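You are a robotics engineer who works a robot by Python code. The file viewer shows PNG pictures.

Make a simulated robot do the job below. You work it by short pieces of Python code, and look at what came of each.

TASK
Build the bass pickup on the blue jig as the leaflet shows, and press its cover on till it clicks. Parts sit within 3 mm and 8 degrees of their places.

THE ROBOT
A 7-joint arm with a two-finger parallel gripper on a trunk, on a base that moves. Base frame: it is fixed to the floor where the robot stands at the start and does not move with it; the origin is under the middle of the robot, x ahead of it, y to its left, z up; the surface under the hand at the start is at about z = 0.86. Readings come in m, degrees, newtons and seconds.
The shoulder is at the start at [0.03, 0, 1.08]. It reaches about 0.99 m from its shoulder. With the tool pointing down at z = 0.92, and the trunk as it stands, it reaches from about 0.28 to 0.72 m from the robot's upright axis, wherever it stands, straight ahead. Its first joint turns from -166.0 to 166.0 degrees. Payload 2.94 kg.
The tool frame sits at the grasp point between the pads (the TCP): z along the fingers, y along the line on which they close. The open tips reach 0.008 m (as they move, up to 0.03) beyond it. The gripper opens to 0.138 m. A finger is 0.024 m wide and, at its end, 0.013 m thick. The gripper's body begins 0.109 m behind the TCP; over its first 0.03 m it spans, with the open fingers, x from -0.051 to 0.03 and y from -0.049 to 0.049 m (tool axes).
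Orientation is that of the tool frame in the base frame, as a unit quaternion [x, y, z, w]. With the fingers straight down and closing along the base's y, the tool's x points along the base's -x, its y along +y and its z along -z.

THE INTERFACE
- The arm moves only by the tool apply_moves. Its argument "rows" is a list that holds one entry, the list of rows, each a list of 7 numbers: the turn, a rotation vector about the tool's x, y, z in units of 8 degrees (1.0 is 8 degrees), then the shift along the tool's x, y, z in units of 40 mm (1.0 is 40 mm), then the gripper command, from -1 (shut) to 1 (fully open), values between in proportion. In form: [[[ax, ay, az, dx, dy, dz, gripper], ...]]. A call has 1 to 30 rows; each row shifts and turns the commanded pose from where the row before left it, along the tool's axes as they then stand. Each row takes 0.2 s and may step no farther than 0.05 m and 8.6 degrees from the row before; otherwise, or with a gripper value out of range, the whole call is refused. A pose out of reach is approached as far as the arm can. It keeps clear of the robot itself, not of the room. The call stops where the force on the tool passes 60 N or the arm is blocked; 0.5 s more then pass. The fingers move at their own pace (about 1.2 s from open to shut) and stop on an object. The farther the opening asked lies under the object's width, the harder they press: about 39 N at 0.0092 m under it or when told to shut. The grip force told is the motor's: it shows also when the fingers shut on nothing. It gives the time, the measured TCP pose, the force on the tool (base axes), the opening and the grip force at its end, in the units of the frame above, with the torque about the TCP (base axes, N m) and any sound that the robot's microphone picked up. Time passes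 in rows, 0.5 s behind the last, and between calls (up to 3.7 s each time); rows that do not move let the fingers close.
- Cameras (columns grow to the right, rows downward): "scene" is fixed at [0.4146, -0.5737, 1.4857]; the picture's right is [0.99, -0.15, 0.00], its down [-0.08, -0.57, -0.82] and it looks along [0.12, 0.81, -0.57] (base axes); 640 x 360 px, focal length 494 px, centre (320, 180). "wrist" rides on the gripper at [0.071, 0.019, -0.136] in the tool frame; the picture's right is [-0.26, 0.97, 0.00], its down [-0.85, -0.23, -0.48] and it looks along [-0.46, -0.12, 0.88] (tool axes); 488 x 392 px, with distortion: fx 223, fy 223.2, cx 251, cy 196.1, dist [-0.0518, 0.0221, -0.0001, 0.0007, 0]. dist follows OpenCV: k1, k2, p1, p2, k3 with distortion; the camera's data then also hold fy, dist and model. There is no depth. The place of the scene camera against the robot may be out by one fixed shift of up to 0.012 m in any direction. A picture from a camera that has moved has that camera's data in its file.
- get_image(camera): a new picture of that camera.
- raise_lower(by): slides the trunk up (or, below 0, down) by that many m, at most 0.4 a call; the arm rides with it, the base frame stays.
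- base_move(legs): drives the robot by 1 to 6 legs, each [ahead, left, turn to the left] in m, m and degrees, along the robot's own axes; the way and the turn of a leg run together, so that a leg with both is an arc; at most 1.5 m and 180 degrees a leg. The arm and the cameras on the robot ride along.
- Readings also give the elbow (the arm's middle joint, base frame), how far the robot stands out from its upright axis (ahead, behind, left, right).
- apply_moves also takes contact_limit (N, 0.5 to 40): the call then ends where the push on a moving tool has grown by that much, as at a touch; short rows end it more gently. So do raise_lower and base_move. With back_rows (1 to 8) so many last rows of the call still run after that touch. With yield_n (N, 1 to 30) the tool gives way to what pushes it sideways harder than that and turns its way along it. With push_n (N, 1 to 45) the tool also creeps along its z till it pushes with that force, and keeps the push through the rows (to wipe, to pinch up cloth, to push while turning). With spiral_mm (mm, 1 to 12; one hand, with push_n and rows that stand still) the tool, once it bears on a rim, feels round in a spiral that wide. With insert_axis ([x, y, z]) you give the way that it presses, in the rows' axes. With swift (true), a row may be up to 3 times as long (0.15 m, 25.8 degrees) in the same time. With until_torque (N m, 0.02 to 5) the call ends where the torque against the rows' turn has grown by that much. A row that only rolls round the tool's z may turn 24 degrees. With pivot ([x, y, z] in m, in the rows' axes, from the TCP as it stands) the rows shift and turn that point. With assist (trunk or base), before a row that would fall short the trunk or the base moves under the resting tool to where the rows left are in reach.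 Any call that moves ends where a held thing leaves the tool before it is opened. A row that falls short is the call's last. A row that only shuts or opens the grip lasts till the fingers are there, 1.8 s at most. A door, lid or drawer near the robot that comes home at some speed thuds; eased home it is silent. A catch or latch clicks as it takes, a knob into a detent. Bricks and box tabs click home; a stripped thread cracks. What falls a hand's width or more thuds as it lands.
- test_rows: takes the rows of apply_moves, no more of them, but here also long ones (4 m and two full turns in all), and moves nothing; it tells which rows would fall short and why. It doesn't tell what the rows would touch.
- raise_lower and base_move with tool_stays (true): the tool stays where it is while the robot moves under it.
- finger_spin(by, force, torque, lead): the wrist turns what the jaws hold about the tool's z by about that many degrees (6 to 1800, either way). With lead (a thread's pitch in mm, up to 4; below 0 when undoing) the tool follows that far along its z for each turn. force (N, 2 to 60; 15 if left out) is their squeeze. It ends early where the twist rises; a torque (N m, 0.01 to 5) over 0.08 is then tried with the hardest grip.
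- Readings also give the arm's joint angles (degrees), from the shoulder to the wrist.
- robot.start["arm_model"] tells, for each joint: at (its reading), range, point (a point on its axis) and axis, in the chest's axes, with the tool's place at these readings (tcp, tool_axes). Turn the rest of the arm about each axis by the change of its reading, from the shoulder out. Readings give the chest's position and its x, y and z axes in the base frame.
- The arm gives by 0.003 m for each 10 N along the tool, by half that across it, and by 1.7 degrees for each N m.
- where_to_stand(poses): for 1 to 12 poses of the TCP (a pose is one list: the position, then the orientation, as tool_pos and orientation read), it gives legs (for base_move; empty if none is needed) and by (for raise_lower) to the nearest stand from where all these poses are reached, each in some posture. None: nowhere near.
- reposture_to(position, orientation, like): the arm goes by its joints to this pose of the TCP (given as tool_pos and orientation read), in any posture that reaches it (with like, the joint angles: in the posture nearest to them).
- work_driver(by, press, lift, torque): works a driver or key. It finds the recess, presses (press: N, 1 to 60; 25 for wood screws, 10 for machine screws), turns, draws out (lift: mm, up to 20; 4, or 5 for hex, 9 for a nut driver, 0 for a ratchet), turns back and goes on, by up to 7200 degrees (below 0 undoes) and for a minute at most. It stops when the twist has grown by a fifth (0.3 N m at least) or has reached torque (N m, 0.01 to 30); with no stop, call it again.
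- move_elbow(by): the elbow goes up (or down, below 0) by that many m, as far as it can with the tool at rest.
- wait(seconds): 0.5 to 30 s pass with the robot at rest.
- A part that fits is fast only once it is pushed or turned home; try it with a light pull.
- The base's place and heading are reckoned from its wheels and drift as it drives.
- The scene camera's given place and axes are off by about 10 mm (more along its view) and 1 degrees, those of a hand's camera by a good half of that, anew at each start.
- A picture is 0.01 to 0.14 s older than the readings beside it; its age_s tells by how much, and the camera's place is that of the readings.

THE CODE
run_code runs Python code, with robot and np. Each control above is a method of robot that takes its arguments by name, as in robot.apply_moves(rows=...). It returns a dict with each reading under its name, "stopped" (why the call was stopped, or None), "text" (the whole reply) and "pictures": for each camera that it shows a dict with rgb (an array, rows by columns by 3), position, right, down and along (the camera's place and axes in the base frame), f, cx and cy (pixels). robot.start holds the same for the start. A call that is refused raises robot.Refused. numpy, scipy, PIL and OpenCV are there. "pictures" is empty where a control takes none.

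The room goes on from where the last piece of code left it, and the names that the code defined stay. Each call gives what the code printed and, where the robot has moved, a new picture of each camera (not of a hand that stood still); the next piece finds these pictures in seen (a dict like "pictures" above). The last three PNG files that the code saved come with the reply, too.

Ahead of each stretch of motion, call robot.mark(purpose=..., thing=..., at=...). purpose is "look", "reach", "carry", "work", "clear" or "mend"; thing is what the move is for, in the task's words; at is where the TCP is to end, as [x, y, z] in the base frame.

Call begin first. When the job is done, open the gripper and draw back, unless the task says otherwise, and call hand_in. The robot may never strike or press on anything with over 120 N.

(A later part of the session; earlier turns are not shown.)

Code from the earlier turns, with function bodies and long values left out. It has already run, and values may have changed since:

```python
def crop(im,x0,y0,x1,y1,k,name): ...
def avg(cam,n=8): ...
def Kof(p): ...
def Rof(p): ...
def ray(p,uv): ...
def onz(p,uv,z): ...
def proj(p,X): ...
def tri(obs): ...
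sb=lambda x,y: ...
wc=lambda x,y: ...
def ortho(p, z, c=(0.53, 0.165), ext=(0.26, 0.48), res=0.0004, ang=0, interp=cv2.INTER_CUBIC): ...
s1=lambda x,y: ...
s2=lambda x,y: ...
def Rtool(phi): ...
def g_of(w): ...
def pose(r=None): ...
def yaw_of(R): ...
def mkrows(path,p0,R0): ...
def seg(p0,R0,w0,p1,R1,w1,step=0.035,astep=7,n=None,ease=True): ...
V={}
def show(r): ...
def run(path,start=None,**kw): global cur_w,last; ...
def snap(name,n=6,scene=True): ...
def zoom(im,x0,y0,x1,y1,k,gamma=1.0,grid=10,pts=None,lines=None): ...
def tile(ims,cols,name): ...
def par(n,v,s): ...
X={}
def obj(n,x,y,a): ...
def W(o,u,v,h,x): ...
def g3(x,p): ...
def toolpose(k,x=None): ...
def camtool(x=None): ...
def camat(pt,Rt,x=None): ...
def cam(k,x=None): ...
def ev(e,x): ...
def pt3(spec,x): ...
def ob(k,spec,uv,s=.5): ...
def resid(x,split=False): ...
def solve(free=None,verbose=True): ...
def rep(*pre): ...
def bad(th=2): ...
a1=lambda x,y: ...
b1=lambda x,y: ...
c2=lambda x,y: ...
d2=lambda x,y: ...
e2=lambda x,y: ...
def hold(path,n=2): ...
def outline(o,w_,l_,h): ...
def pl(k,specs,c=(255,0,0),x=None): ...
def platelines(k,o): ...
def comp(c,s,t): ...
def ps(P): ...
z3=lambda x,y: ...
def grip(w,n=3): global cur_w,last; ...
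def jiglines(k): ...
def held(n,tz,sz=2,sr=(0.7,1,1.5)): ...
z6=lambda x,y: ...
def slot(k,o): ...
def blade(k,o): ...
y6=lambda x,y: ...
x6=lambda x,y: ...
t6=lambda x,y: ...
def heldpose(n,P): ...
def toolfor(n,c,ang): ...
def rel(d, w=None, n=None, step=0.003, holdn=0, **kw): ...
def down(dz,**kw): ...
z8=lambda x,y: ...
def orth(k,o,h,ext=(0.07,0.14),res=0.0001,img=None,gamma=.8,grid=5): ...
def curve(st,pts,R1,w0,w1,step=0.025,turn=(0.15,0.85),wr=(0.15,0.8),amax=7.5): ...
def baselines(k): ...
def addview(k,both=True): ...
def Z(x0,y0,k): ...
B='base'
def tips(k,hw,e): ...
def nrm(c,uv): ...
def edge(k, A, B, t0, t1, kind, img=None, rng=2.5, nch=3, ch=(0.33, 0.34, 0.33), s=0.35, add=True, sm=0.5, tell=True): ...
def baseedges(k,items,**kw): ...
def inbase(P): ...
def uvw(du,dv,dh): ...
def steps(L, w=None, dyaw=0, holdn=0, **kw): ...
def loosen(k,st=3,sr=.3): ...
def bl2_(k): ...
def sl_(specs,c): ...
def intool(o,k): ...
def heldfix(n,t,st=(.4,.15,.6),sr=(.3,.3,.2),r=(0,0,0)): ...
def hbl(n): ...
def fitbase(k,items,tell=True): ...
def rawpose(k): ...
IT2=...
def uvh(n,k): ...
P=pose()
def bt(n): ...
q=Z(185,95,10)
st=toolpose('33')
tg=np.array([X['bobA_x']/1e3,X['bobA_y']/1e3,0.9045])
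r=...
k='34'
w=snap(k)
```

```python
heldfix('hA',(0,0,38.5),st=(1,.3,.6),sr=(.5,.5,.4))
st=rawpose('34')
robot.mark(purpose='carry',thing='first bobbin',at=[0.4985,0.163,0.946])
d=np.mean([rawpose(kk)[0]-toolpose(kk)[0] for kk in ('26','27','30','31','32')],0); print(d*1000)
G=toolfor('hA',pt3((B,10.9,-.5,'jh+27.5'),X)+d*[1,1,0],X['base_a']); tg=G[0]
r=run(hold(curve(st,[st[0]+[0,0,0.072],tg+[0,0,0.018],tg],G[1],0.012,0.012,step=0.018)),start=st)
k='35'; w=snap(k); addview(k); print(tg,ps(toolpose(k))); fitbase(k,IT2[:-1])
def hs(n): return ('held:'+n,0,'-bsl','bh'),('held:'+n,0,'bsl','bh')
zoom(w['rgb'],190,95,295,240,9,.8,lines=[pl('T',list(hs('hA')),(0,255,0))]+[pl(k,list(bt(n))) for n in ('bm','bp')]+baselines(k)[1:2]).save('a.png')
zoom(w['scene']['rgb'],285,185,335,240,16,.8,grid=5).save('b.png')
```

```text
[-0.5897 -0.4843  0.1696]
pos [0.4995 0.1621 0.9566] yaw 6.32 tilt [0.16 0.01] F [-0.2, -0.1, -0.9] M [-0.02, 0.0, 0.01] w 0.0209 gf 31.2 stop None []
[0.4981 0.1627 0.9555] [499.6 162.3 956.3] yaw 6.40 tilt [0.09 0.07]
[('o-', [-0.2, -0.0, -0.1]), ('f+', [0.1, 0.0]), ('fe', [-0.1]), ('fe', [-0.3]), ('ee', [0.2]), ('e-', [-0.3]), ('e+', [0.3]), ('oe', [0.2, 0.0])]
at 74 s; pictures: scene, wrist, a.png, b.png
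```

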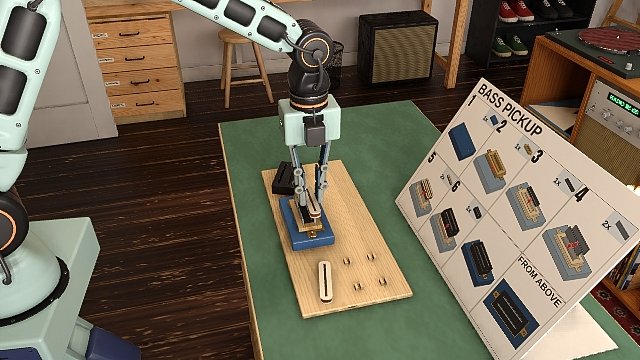

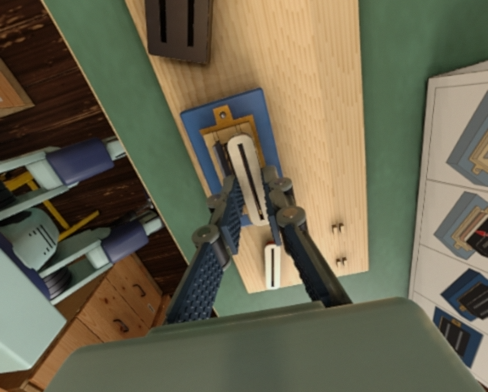

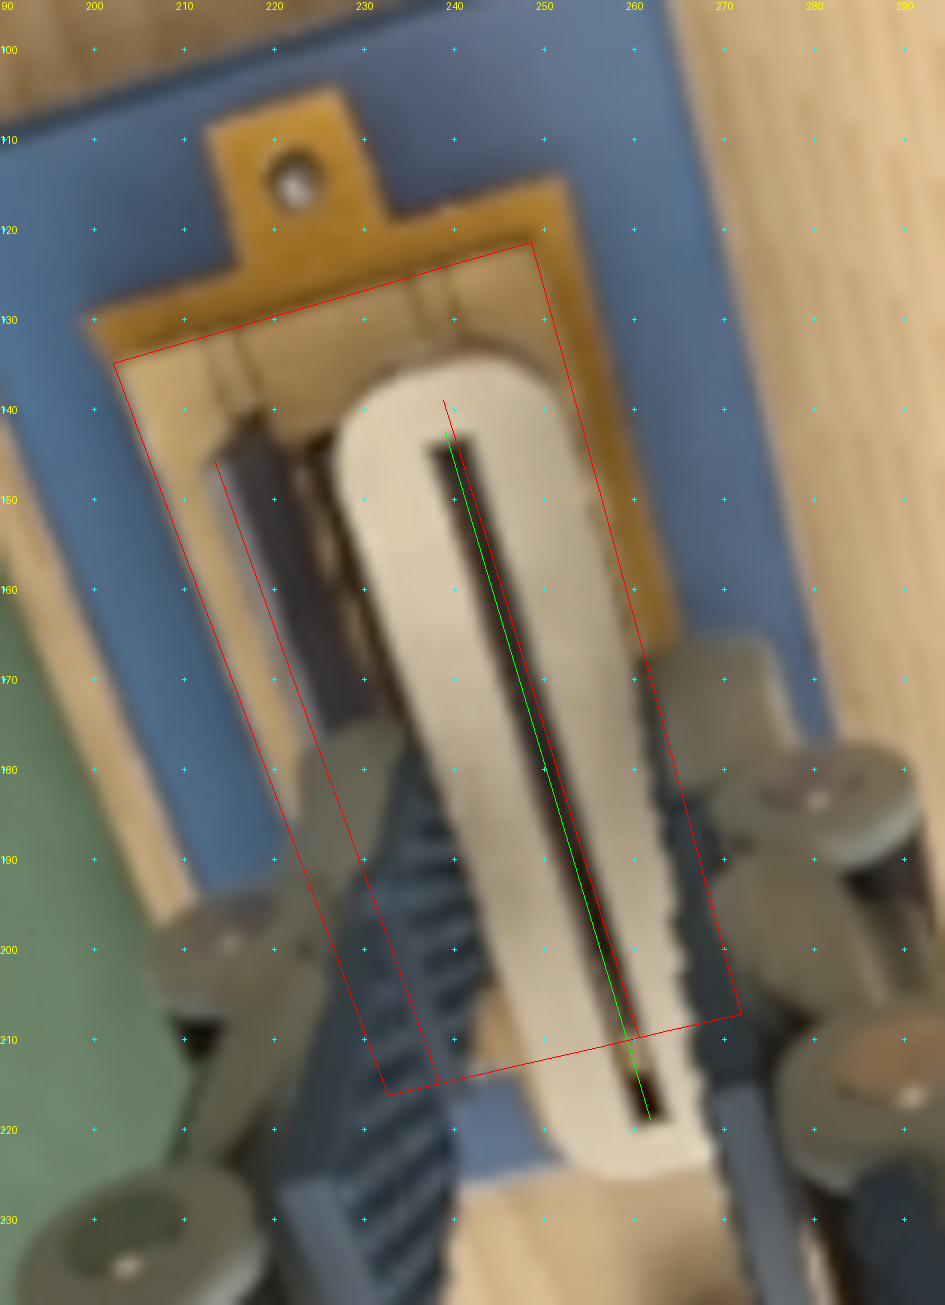

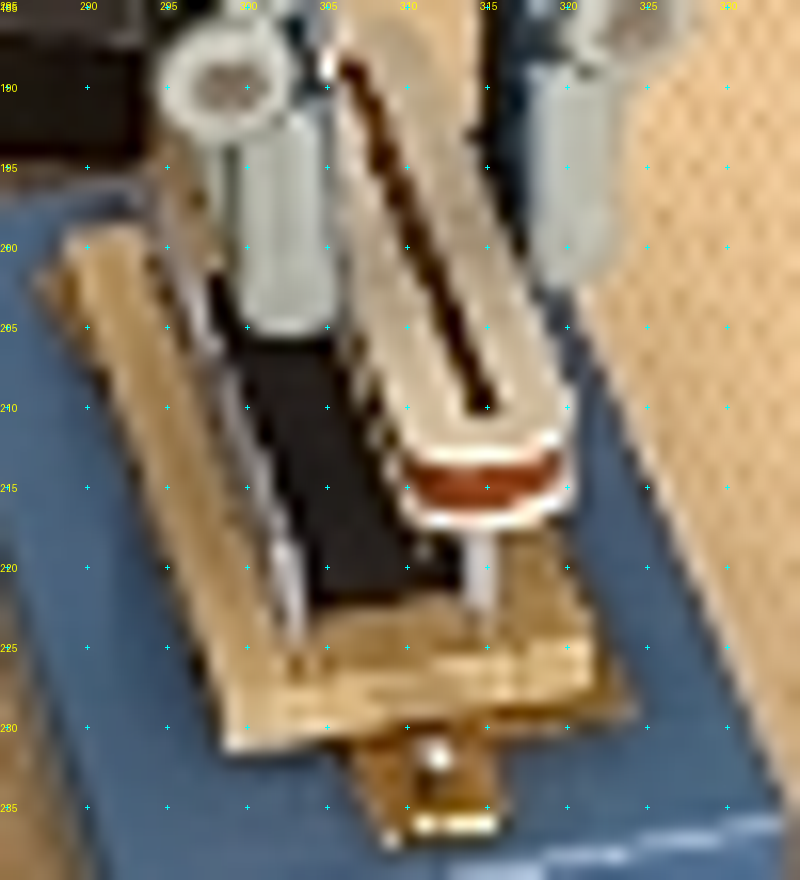

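```python
q=Z(190,95,9)
ob('T',hs('hA')[1],q(448,437),.4); ob('T',hs('hA')[0],q(654,1123),.4)
edge('T',*hs('hA'),.15,.95,'min',img=V['35']['rgb'],sm=1.5,nch=3)
solve(['hA_'],False); rep('hA_'); print(inbase(heldpose('hA',toolpose('35'))))
print('blade top: u',X['bp_u2'],X['bp_u1'],'yaw',np.degrees((X['bp_u2']-X['bp_u1'])/73),'v',X['bp_v'])
for kd,e_ in (('-',-2),('+',2)): edge('T',('held:hA',e_,'-bsl','bh'),('held:hA',e_,'bsl','bh'),.3,.9,kd,img=V['35']['rgb'],add=False,rng=1.5)
```

```text
T ('held:hA', 0, '-bsl', 'bh') ('held:hA', 0, 'bsl', 'bh') [np.float64(0.3), np.float64(0.1), np.float64(0.05)]
hA_tx=-0.41±0.33; hA_rx=0.06±0.48; hA_ty=0.11±0.16; hA_ry=-0.01±0.44; hA_tz=38.45±0.53; hA_rz=-0.09±0.25
u 11.89 v -0.96 h 28.16 yaw -0.19 tilt [0.04 0.06]
blade top: u 11.034855062347917 10.748846067577633 yaw 0.22448093565913071 v -0.4992036384380471
T ('held:hA', -2, '-bsl', 'bh') ('held:hA', -2, 'bsl', 'bh') [np.float64(0.15), np.float64(0.1), np.float64(0.15)]
T ('held:hA', 2, '-bsl', 'bh') ('held:hA', 2, 'bsl', 'bh') [np.float64(-0.4), np.float64(-0.3), np.float64(-0.3)]
at 74 s; pictures: none, as the robot has not moved
```

```python
IT3=IT2[:-1]
r=steps([(-.33,.1,-.7),(-.66,.2,-1.4),(-1,.3,-2.2)],dyaw=.2,holdn=2)
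k='36'; w=snap(k); addview(k); fitbase(k,IT3,False); print(inbase(heldpose('hA',toolpose(k))))
e=uvh('hA',k)-[10.9,-.5,0]
if abs(e[0])<.5 and abs(e[1])<.75:
    D=e[2]-19.2; n=int(np.ceil(D/1.3))
    r=steps([(0,0,-D*i/n) for i in range(1,n+1)],contact_limit=3,holdn=1)
    k='37'; w=snap(k); addview(k); fitbase(k,IT3,False); print(inbase(heldpose('hA',toolpose(k))))
tile([zoom(w['rgb'],195,110,285,235,7,.8),zoom(w['scene']['rgb'],285,185,335,240,16,.8,grid=5)],2,'a.png')
```

```text
pos [0.4975 0.1625 0.955 ] yaw 6.89 tilt [0.24 0.1 ] F [-0.1, 0.1, -1.2] M [0.0, 0.02, 0.0] w 0.0209 gf 31.3 stop None []
u 11.34 v -0.84 h 26.81 yaw 0.28 tilt [0.15 0.09]
pos [0.4986 0.1629 0.9481] yaw 6.89 tilt [0.24 0.1 ] F [0.4, 0.0, -0.8] M [0.01, -0.02, 0.05] w 0.0209 gf 30.9 stop None []
u 10.71 v -0.45 h 19.75 yaw 0.29 tilt [0.04 0.06]
at 77 s; pictures: scene, wrist, a.png
```

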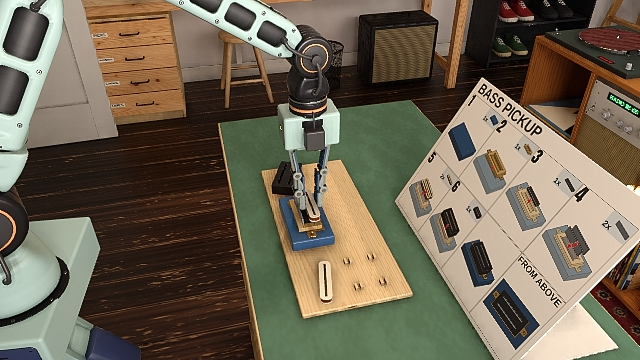

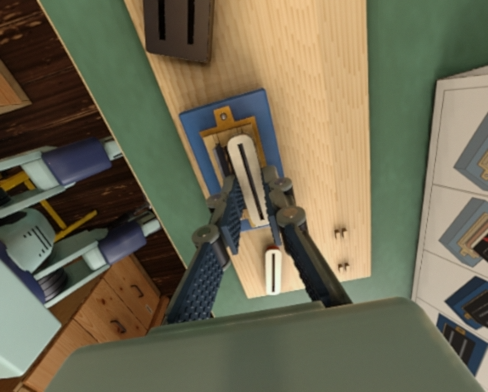

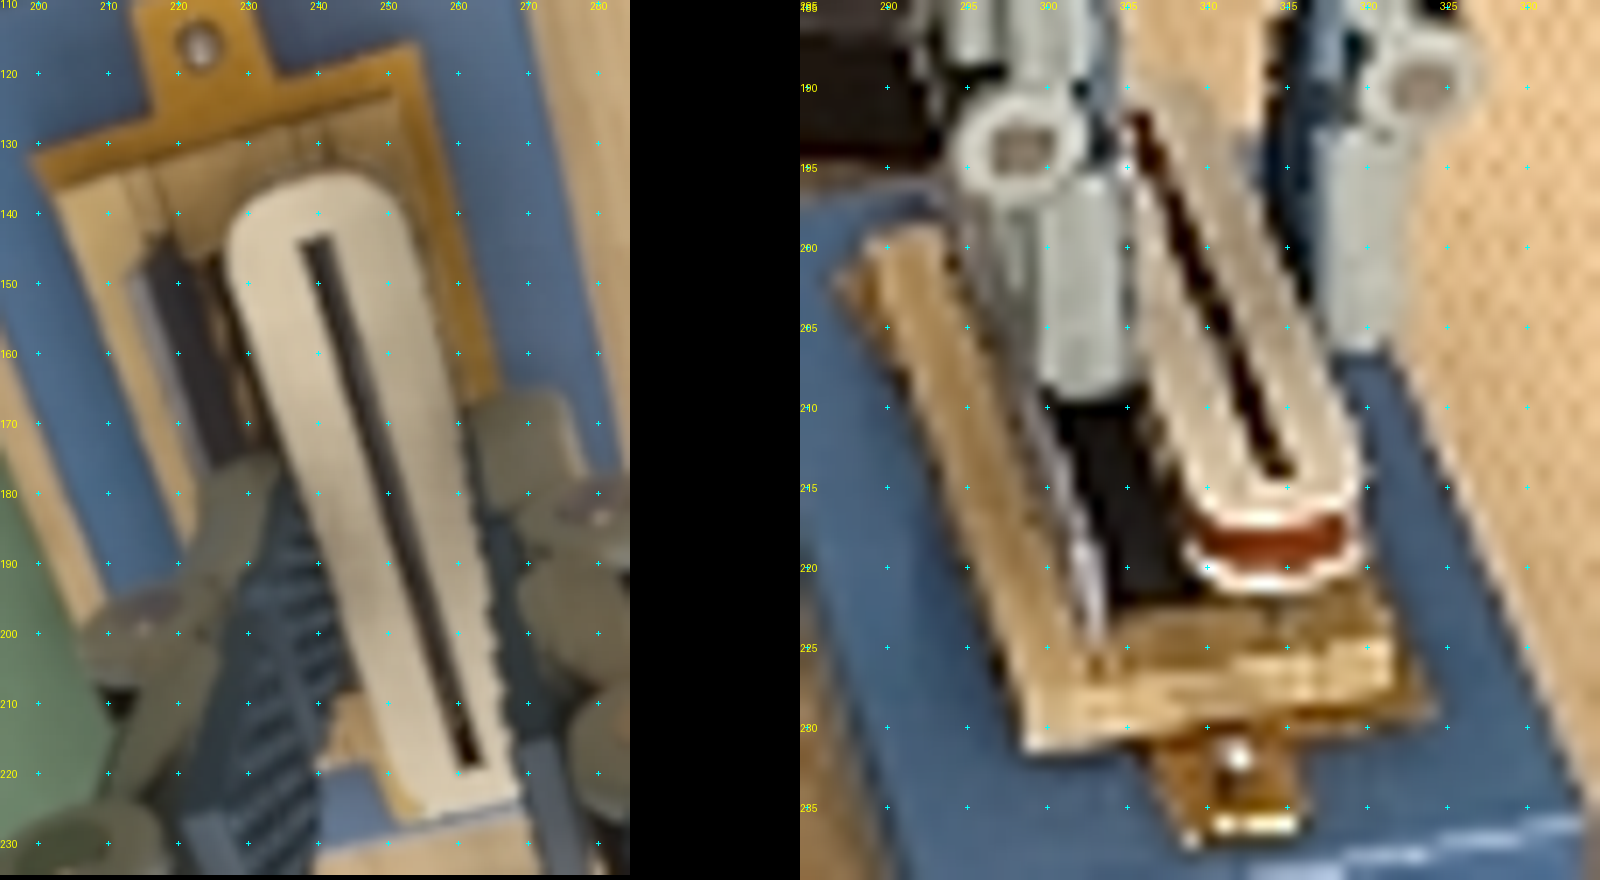

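```python
P=pose()
r=run([(P[0]+[0,0,-0.0007],P[1],0.012),(P[0]+[0,0,-0.0014],P[1],0.012),(P[0]+[0,0,-0.0014],P[1],0.012),(P[0]+[0,0,-0.0014],P[1],0.027),(P[0]+[0,0,-0.0014],P[1],0.027)],start=P)
k='38'; w=snap(k); addview(k); fitbase(k,IT3,False)
seat=lambda k,u:pl(k,[(B,u,'-bsl','jh+fh+bh'),(B,u,'bsl','jh+fh+bh')],(0,255,0))
tile([zoom(w['rgb'],195,110,285,235,7,.8,lines=[seat(k,10.9)]),zoom(w['scene']['rgb'],285,185,335,240,16,.8,grid=5)],2,'a.png')
```

```text
pos [0.498  0.1628 0.9462] yaw 6.89 tilt [0.24 0.1 ] F [0.8, -0.4, 0.3] M [0.0, -0.01, 0.0] w 0.0262 gf 0.1 stop None []
at 78 s; pictures: scene, wrist, a.png
```

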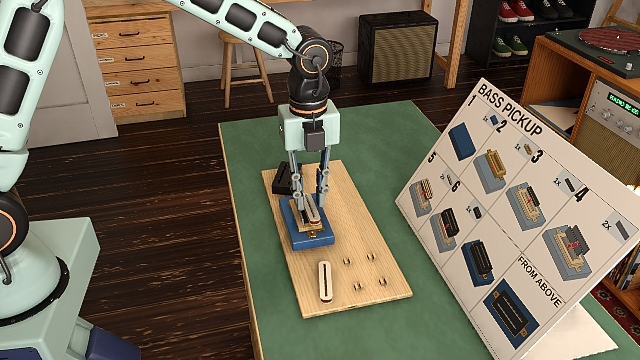

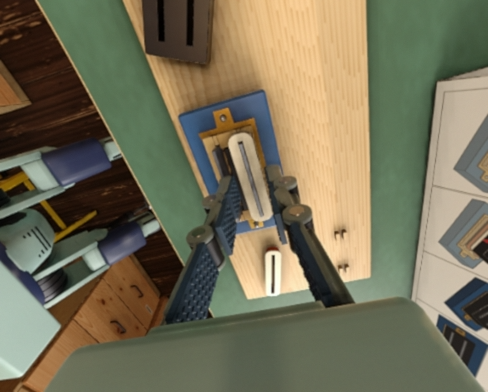

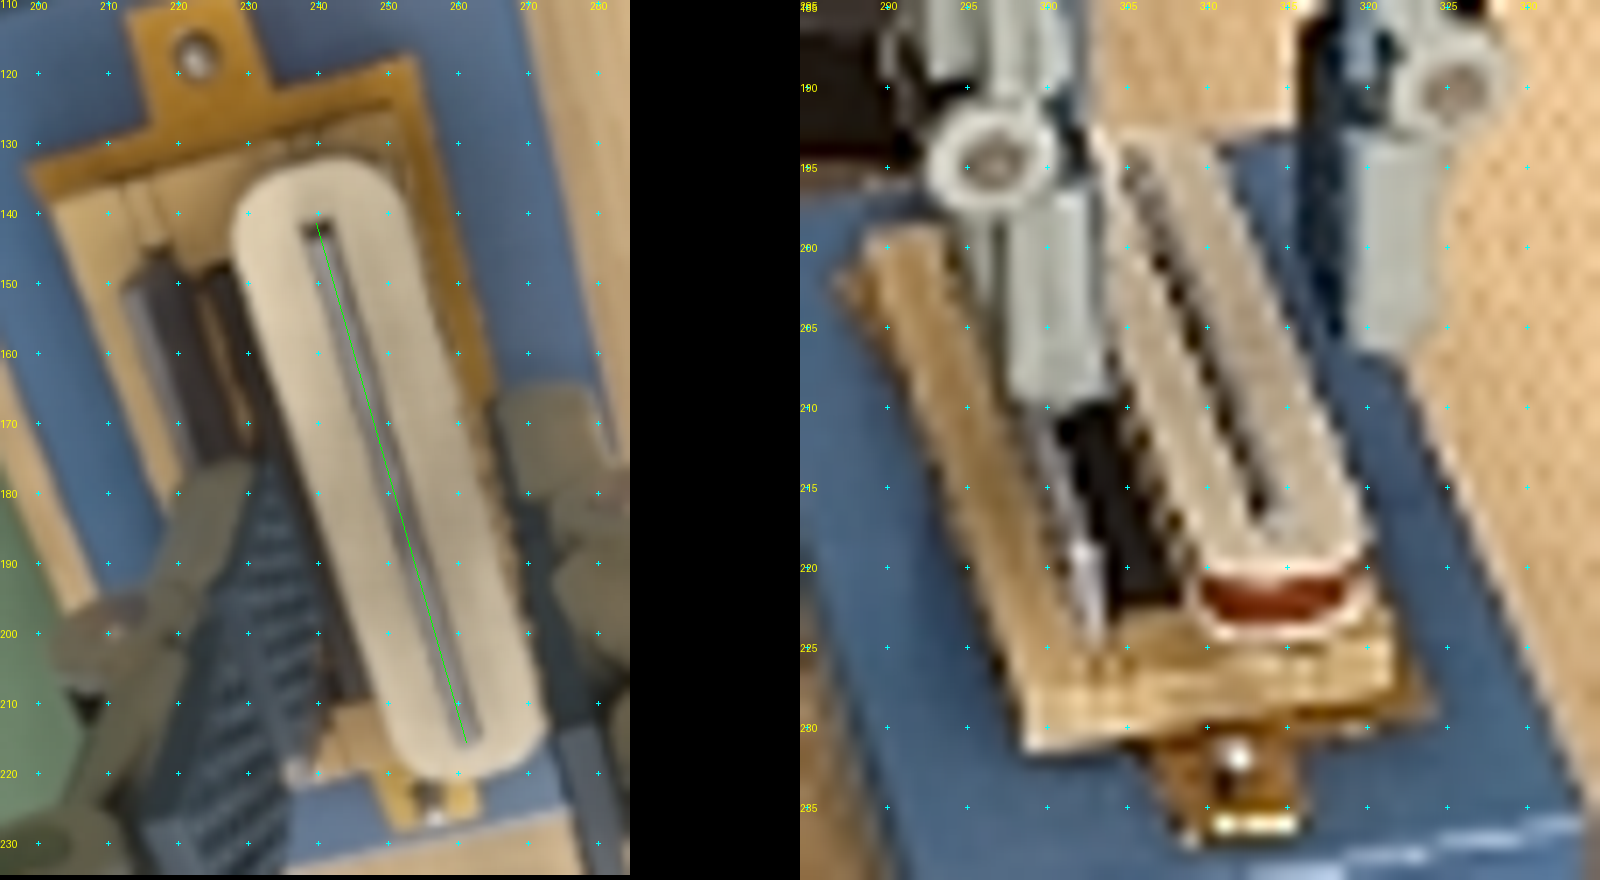

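```python
edge('38',*bt('bm'),.68,.97,'max',ch=(-.7,0,1),sm=1,nch=2,add=False)
st=rawpose('38')
robot.mark(purpose='reach',thing='second bobbin',at=[0.505,0.005,0.904])
tg=np.array([X['bobB_x']/1e3,X['bobB_y']/1e3,0.921])
r=run(hold(curve(st,[st[0]+[0,0,0.022],tg+[0,0,0.035],tg],Rtool(X['bobB_a']),0.027,0.036,step=0.022,turn=(.2,.85))),start=st)
k='39'; w=snap(k); addview(k); print(tg,ps(toolpose(k)))
zoom(w['rgb'],200,110,300,240,7,.8,lines=[slot(k,'bobB')]).save('a.png')
zoom(w['rgb'],130,0,300,115,8,.8,lines=[pl(k,list(bt(n))) for n in ('bm','bp')]+baselines(k)[1:2]).save('b.png')
```

```text
38 ('base', 'bm_u2', 'bm_v-bll', 'jh+pt+blh') ('base', 'bm_u1', 'bm_v+bll', 'jh+pt+blh') [np.float64(-0.25), np.float64(-0.25)]
pos [0.5042 0.0036 0.9202] yaw -6.08 tilt [ 0.07 -0.25] F [0.0, -1.0, 0.0] M [0.01, 0.01, -0.02] w 0.0357 gf 0.1 stop None []
[0.5049 0.0049 0.921 ] [504.3   4.4 919.4] yaw -6.02 tilt [ 0.03 -0.18]
at 81 s; pictures: scene, wrist, a.png, b.png
```

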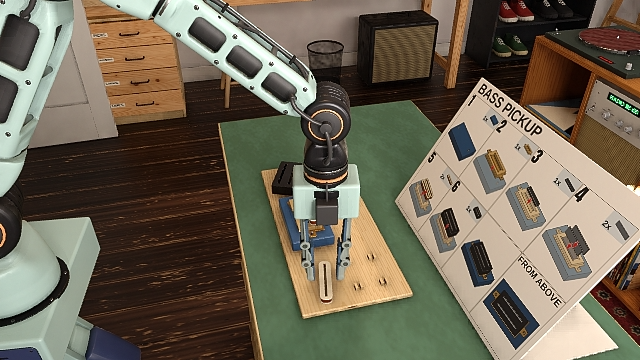

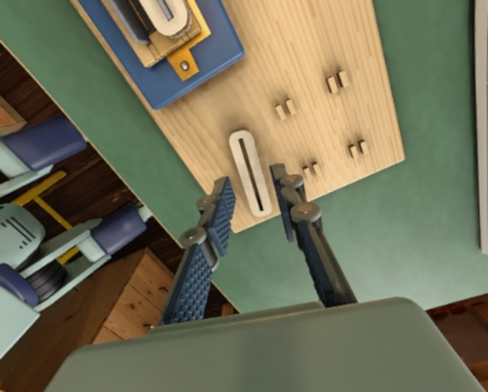

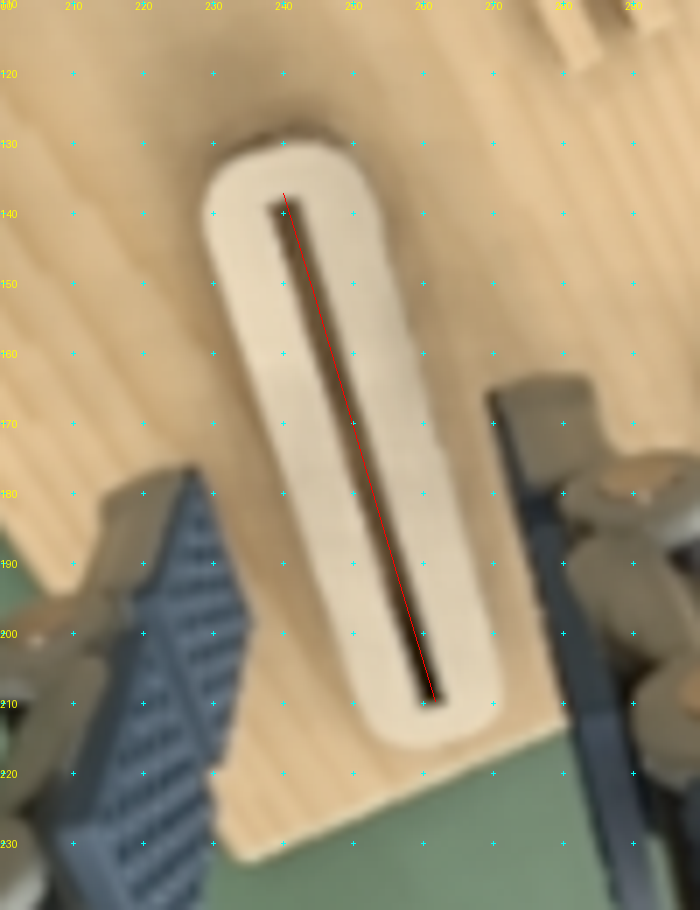

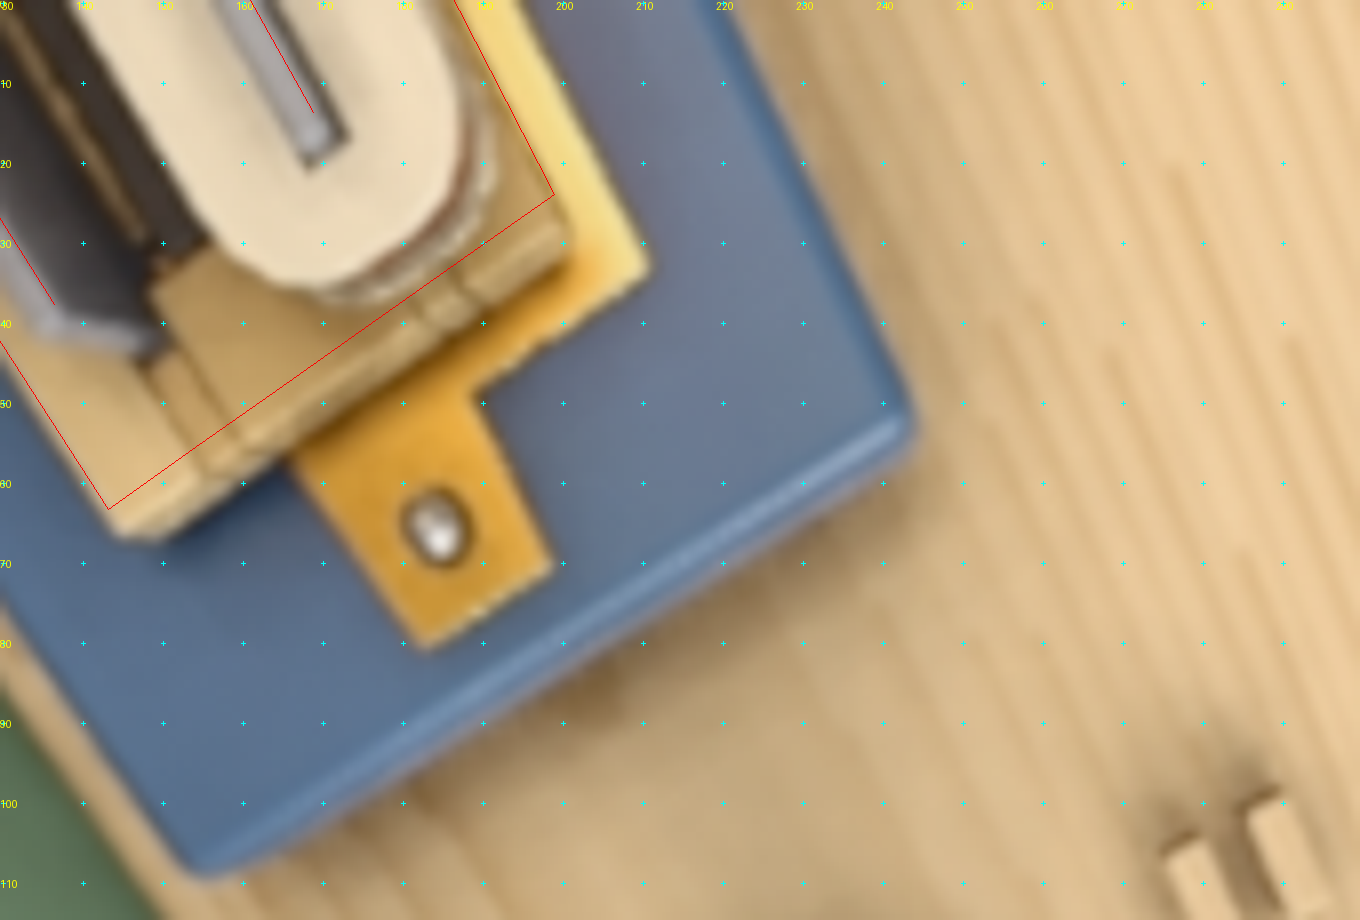

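```python
st=toolpose('39')
tg=np.array([X['bobB_x']/1e3,X['bobB_y']/1e3-.0003,0.9043])
r=run(hold(seg(*st,0.036,tg,st[1],0.028,step=0.006),1),start=st)
if abs(r['tool_pos'][2]-0.9047)<0.0016:
    r=grip(0.012,2)
k='40'; w=snap(k); addview(k); print(ps(toolpose(k)),intool('bobB',k))
zoom(w['rgb'],205,115,295,240,9,.8,lines=[pl('T',list(hs('hA')),(0,255,0))]).save('a.png')
```

```text
pos [0.5052 0.0038 0.9035] yaw -6.08 tilt [ 0.07 -0.25] F [0.4, 0.1, -0.2] M [0.03, -0.02, -0.01] w 0.0281 gf 0.0 stop None []
pos [0.5052 0.0041 0.9035] yaw -6.08 tilt [ 0.07 -0.25] F [0.2, 0.5, -0.6] M [0.02, -0.01, -0.02] w 0.0208 gf 30.2 stop None []
[505.1   4.6 903. ] yaw -6.07 tilt [ 0.07 -0.2 ] (array([ 0.4043, -0.2696, 36.6778]), np.float64(0.3176607737820554))
at 84 s; pictures: scene, wrist, a.png
```

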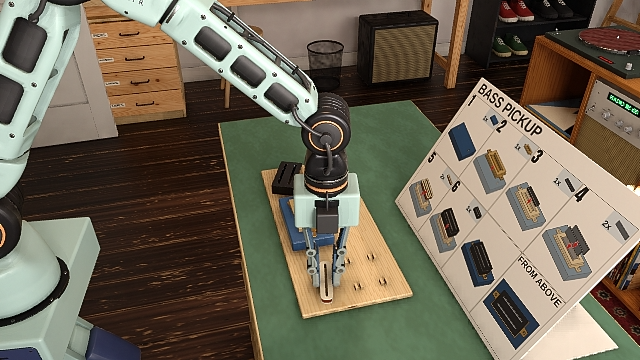

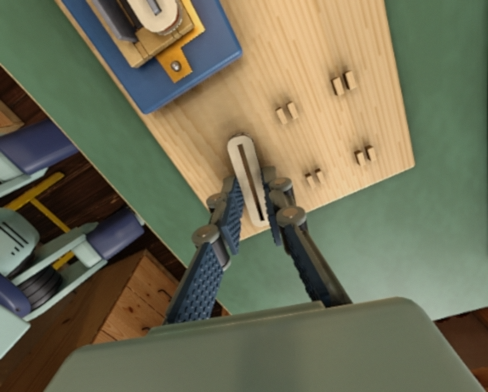

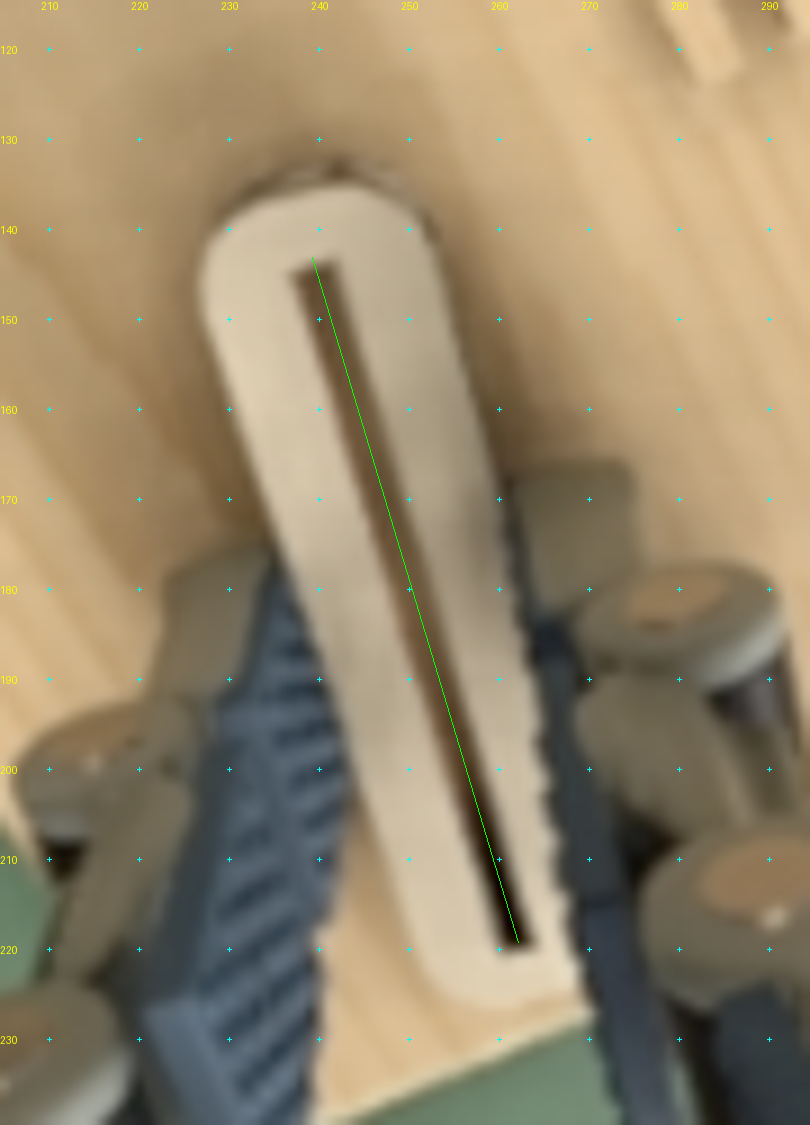

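```python
heldfix('hB',(0,0,36.9),st=(1,.3,.5),sr=(.5,.5,.4))
q=Z(205,115,9); ob('T',hs('hB')[1],q(313,265),.4); ob('T',hs('hB')[0],q(519,951),.4)
edge('T',*hs('hB'),.15,.95,'min',img=V['40']['rgb'],sm=1.5,nch=3); solve(['hB_'],False); rep('hB_')
st=rawpose('40')
robot.mark(purpose='carry',thing='second bobbin',at=[0.4755,0.160,0.946])
d=np.mean([rawpose(kk)[0]-toolpose(kk)[0] for kk in ('35','36','37','38')],0); print(d*1000)
G=toolfor('hB',pt3((B,-12.2,-.4,'jh+27.5'),X)+d*[1,1,0],X['base_a']); tg=G[0]
r=run(hold(curve(st,[st[0]+[0,0,0.072],tg+[0,0,0.018],tg],G[1],0.012,0.012,step=0.02)),start=st)
k='41'; w=snap(k); addview(k); print(tg,ps(toolpose(k)))
IT4=[('f+',.1,.95,3),('fe',.05,.3,1),('fe',.7,.95,1),('ee',.2,.8,1),('e-',.2,.8,1),('e+',.2,.8,1),('oe',.1,.9,2)]
fitbase(k,IT4); print(inbase(heldpose('hB',toolpose(k))))
zoom(w['rgb'],205,90,310,240,9,.8,lines=[pl('T',list(hs('hB')),(0,255,0))]+[pl(k,list(bt(n))) for n in ('bm','bp')]+baselines(k)[:2]).save('a.png')
zoom(w['scene']['rgb'],280,185,335,240,16,.8,grid=5).save('b.png')
```

```text
T ('held:hB', 0, '-bsl', 'bh') ('held:hB', 0, 'bsl', 'bh') [np.float64(0.25), np.float64(0.05), np.float64(-0.2)]
hB_tx=-0.56±0.32; hB_rx=0.03±0.48; hB_ty=0.05±0.16; hB_ry=0.14±0.44; hB_tz=36.93±0.46; hB_rz=-0.10±0.25
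[-0.5137 -1.0429  0.1828]
pos [0.473  0.1616 0.9566] yaw 6.65 tilt [0.23 0.26] F [0.7, -0.2, -1.0] M [-0.04, -0.01, 0.0] w 0.0208 gf 29.9 stop None []
[0.4751 0.1601 0.954 ] [473.6 161.7 956. ] yaw 6.65 tilt [0.27 0.27]
[('f+', [0.1, -0.0, -0.0]), ('fe', [-0.3]), ('fe', [-0.3]), ('ee', [0.1]), ('e-', [-0.4]), ('e+', [0.2]), ('oe', [0.1, 0.3])]
u -13.41 v 0.88 h 29.50 yaw -0.06 tilt [0.27 0.38]
at 88 s; pictures: scene, wrist, a.png, b.png
```

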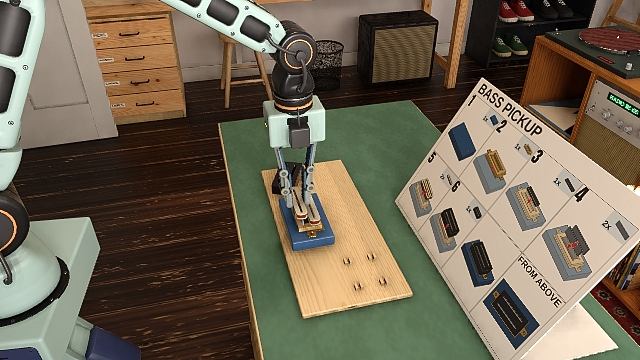

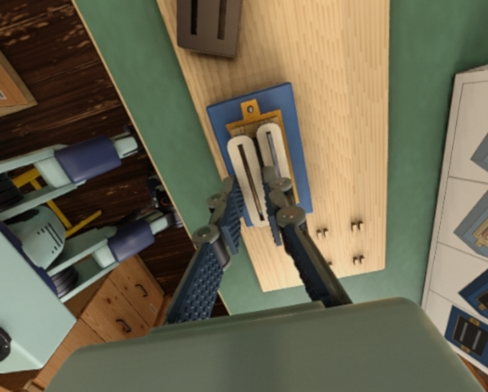

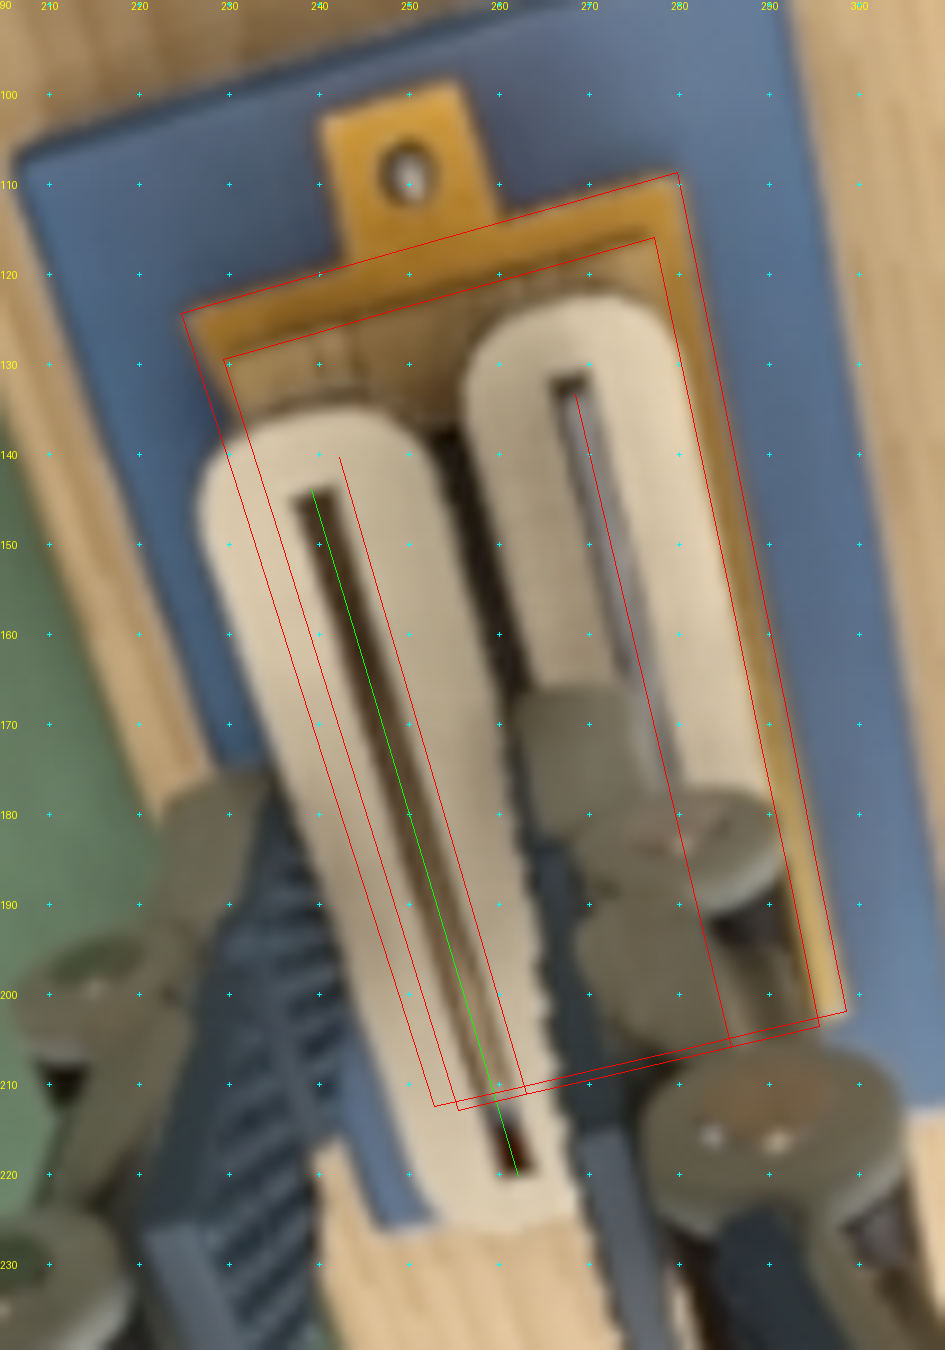

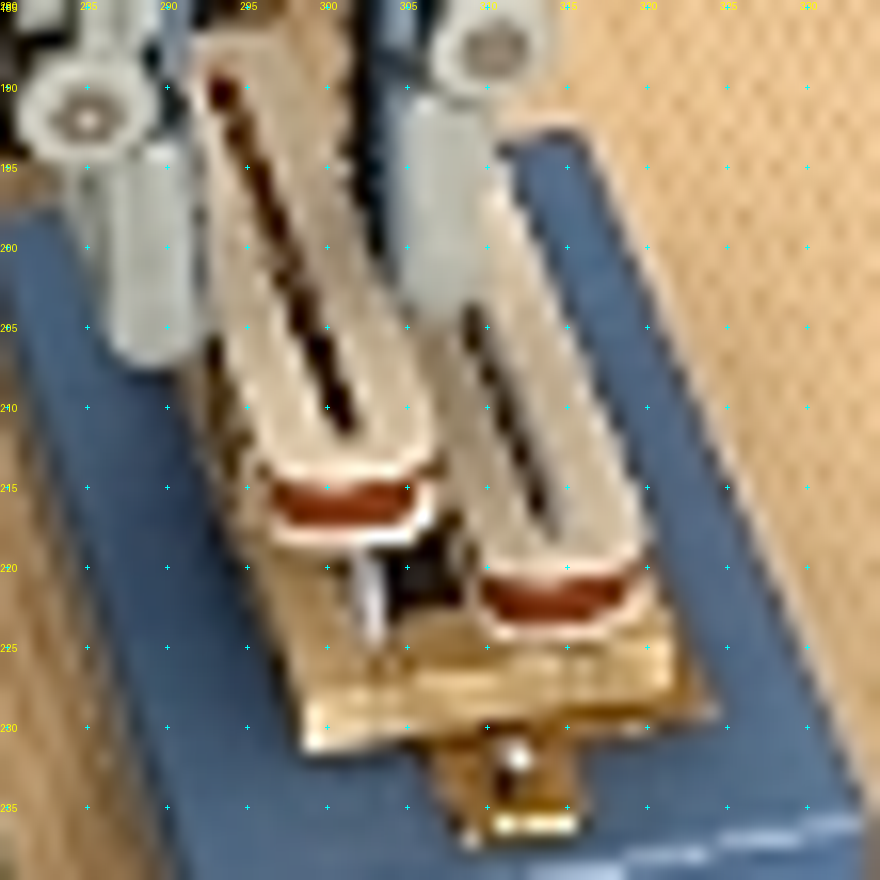

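```python
r=steps([(.3,-.22,-.7),(.6,-.45,-1.4),(.9,-.68,-2.1),(1.2,-.9,-2.8)],holdn=2)
k='42'; w=snap(k); addview(k); fitbase(k,IT4,False); print(inbase(heldpose('hB',toolpose(k))))
e=uvh('hB',k)-[-12.15,-.4,0]
if abs(e[0])<.5 and abs(e[1])<.75:
    D=e[2]-20.6; n=int(np.ceil(D/1.3))
    r=steps([(0,0,-D*i/n) for i in range(1,n+1)],contact_limit=3,holdn=1)
    k='43'; w=snap(k); addview(k); fitbase(k,IT4,False); print(inbase(heldpose('hB',toolpose(k))))
tile([zoom(w['rgb'],215,105,305,235,7,.8),zoom(w['scene']['rgb'],280,185,335,240,16,.8,grid=5)],2,'a.png')
```

```text
pos [0.4752 0.1609 0.9539] yaw 6.65 tilt [0.23 0.26] F [-0.2, 0.9, -0.5] M [-0.01, 0.01, 0.03] w 0.0208 gf 30.1 stop None []
u -11.30 v -0.26 h 27.57 yaw -0.17 tilt [0.26 0.37]
at 89 s; pictures: scene, wrist, a.png
```

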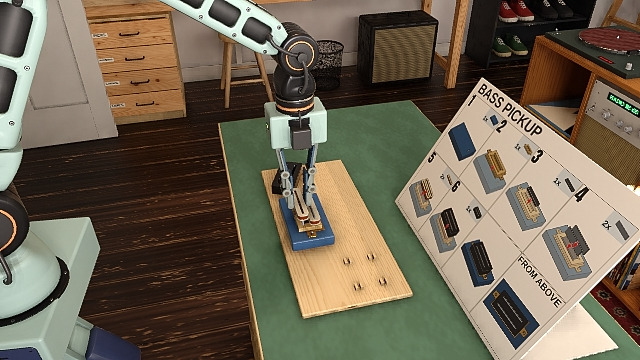

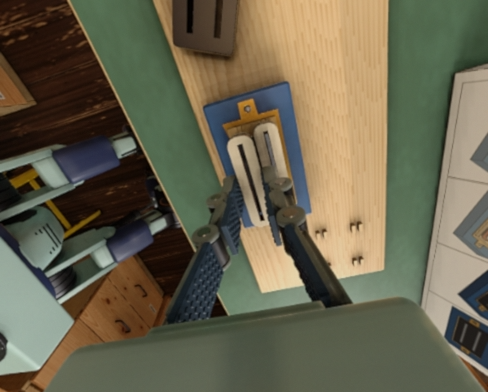

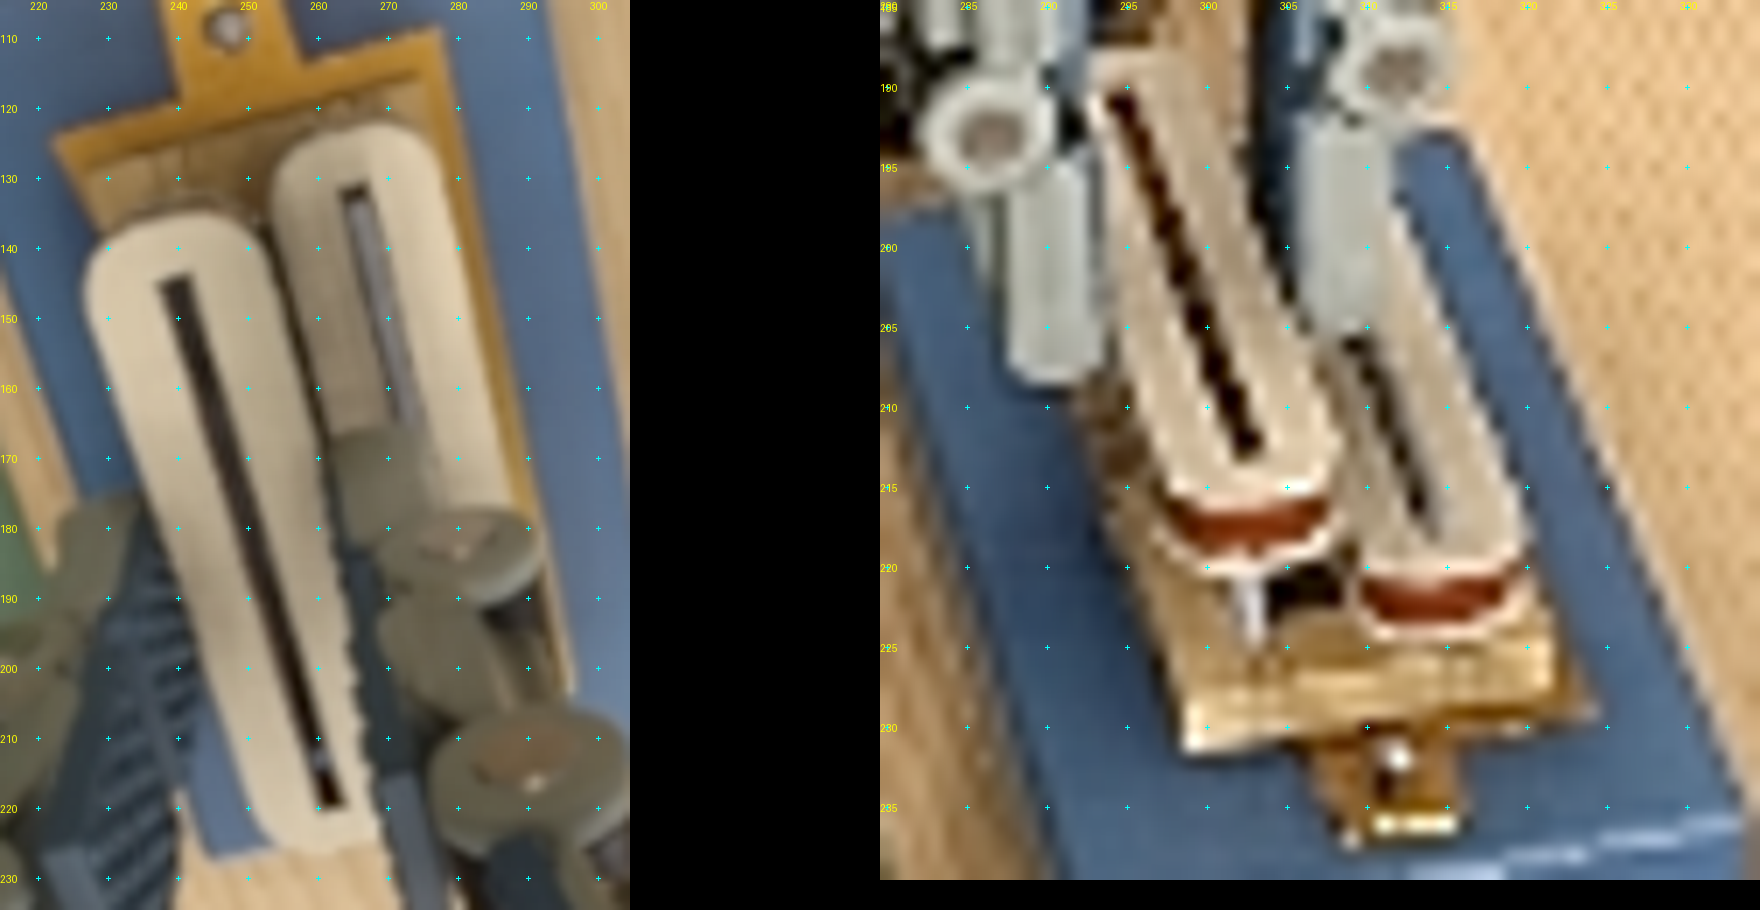

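```python
r=steps([(-.3,0,-.8),(-.6,0,-1.6)]+[(-.6,0,-1.6-1.3*i) for i in range(1,5)],contact_limit=3,holdn=1)
k='43'; w=snap(k); addview(k); fitbase(k,IT4,False); print(inbase(heldpose('hB',toolpose(k))))
tile([zoom(w['rgb'],215,105,305,235,7,.8,lines=[pl('T',list(hs('hB')),(0,255,0))]),zoom(w['scene']['rgb'],280,185,335,240,16,.8,grid=5)],2,'a.png')
```

```text
pos [0.4758 0.1599 0.9471] yaw 6.73 tilt [0.23 0.26] F [0.8, 0.0, 0.4] M [-0.02, 0.0, 0.0] w 0.0208 gf 30.8 stop None []
u -12.18 v -0.52 h 20.26 yaw -0.05 tilt [0.27 0.34]
at 91 s; pictures: scene, wrist, a.png
```

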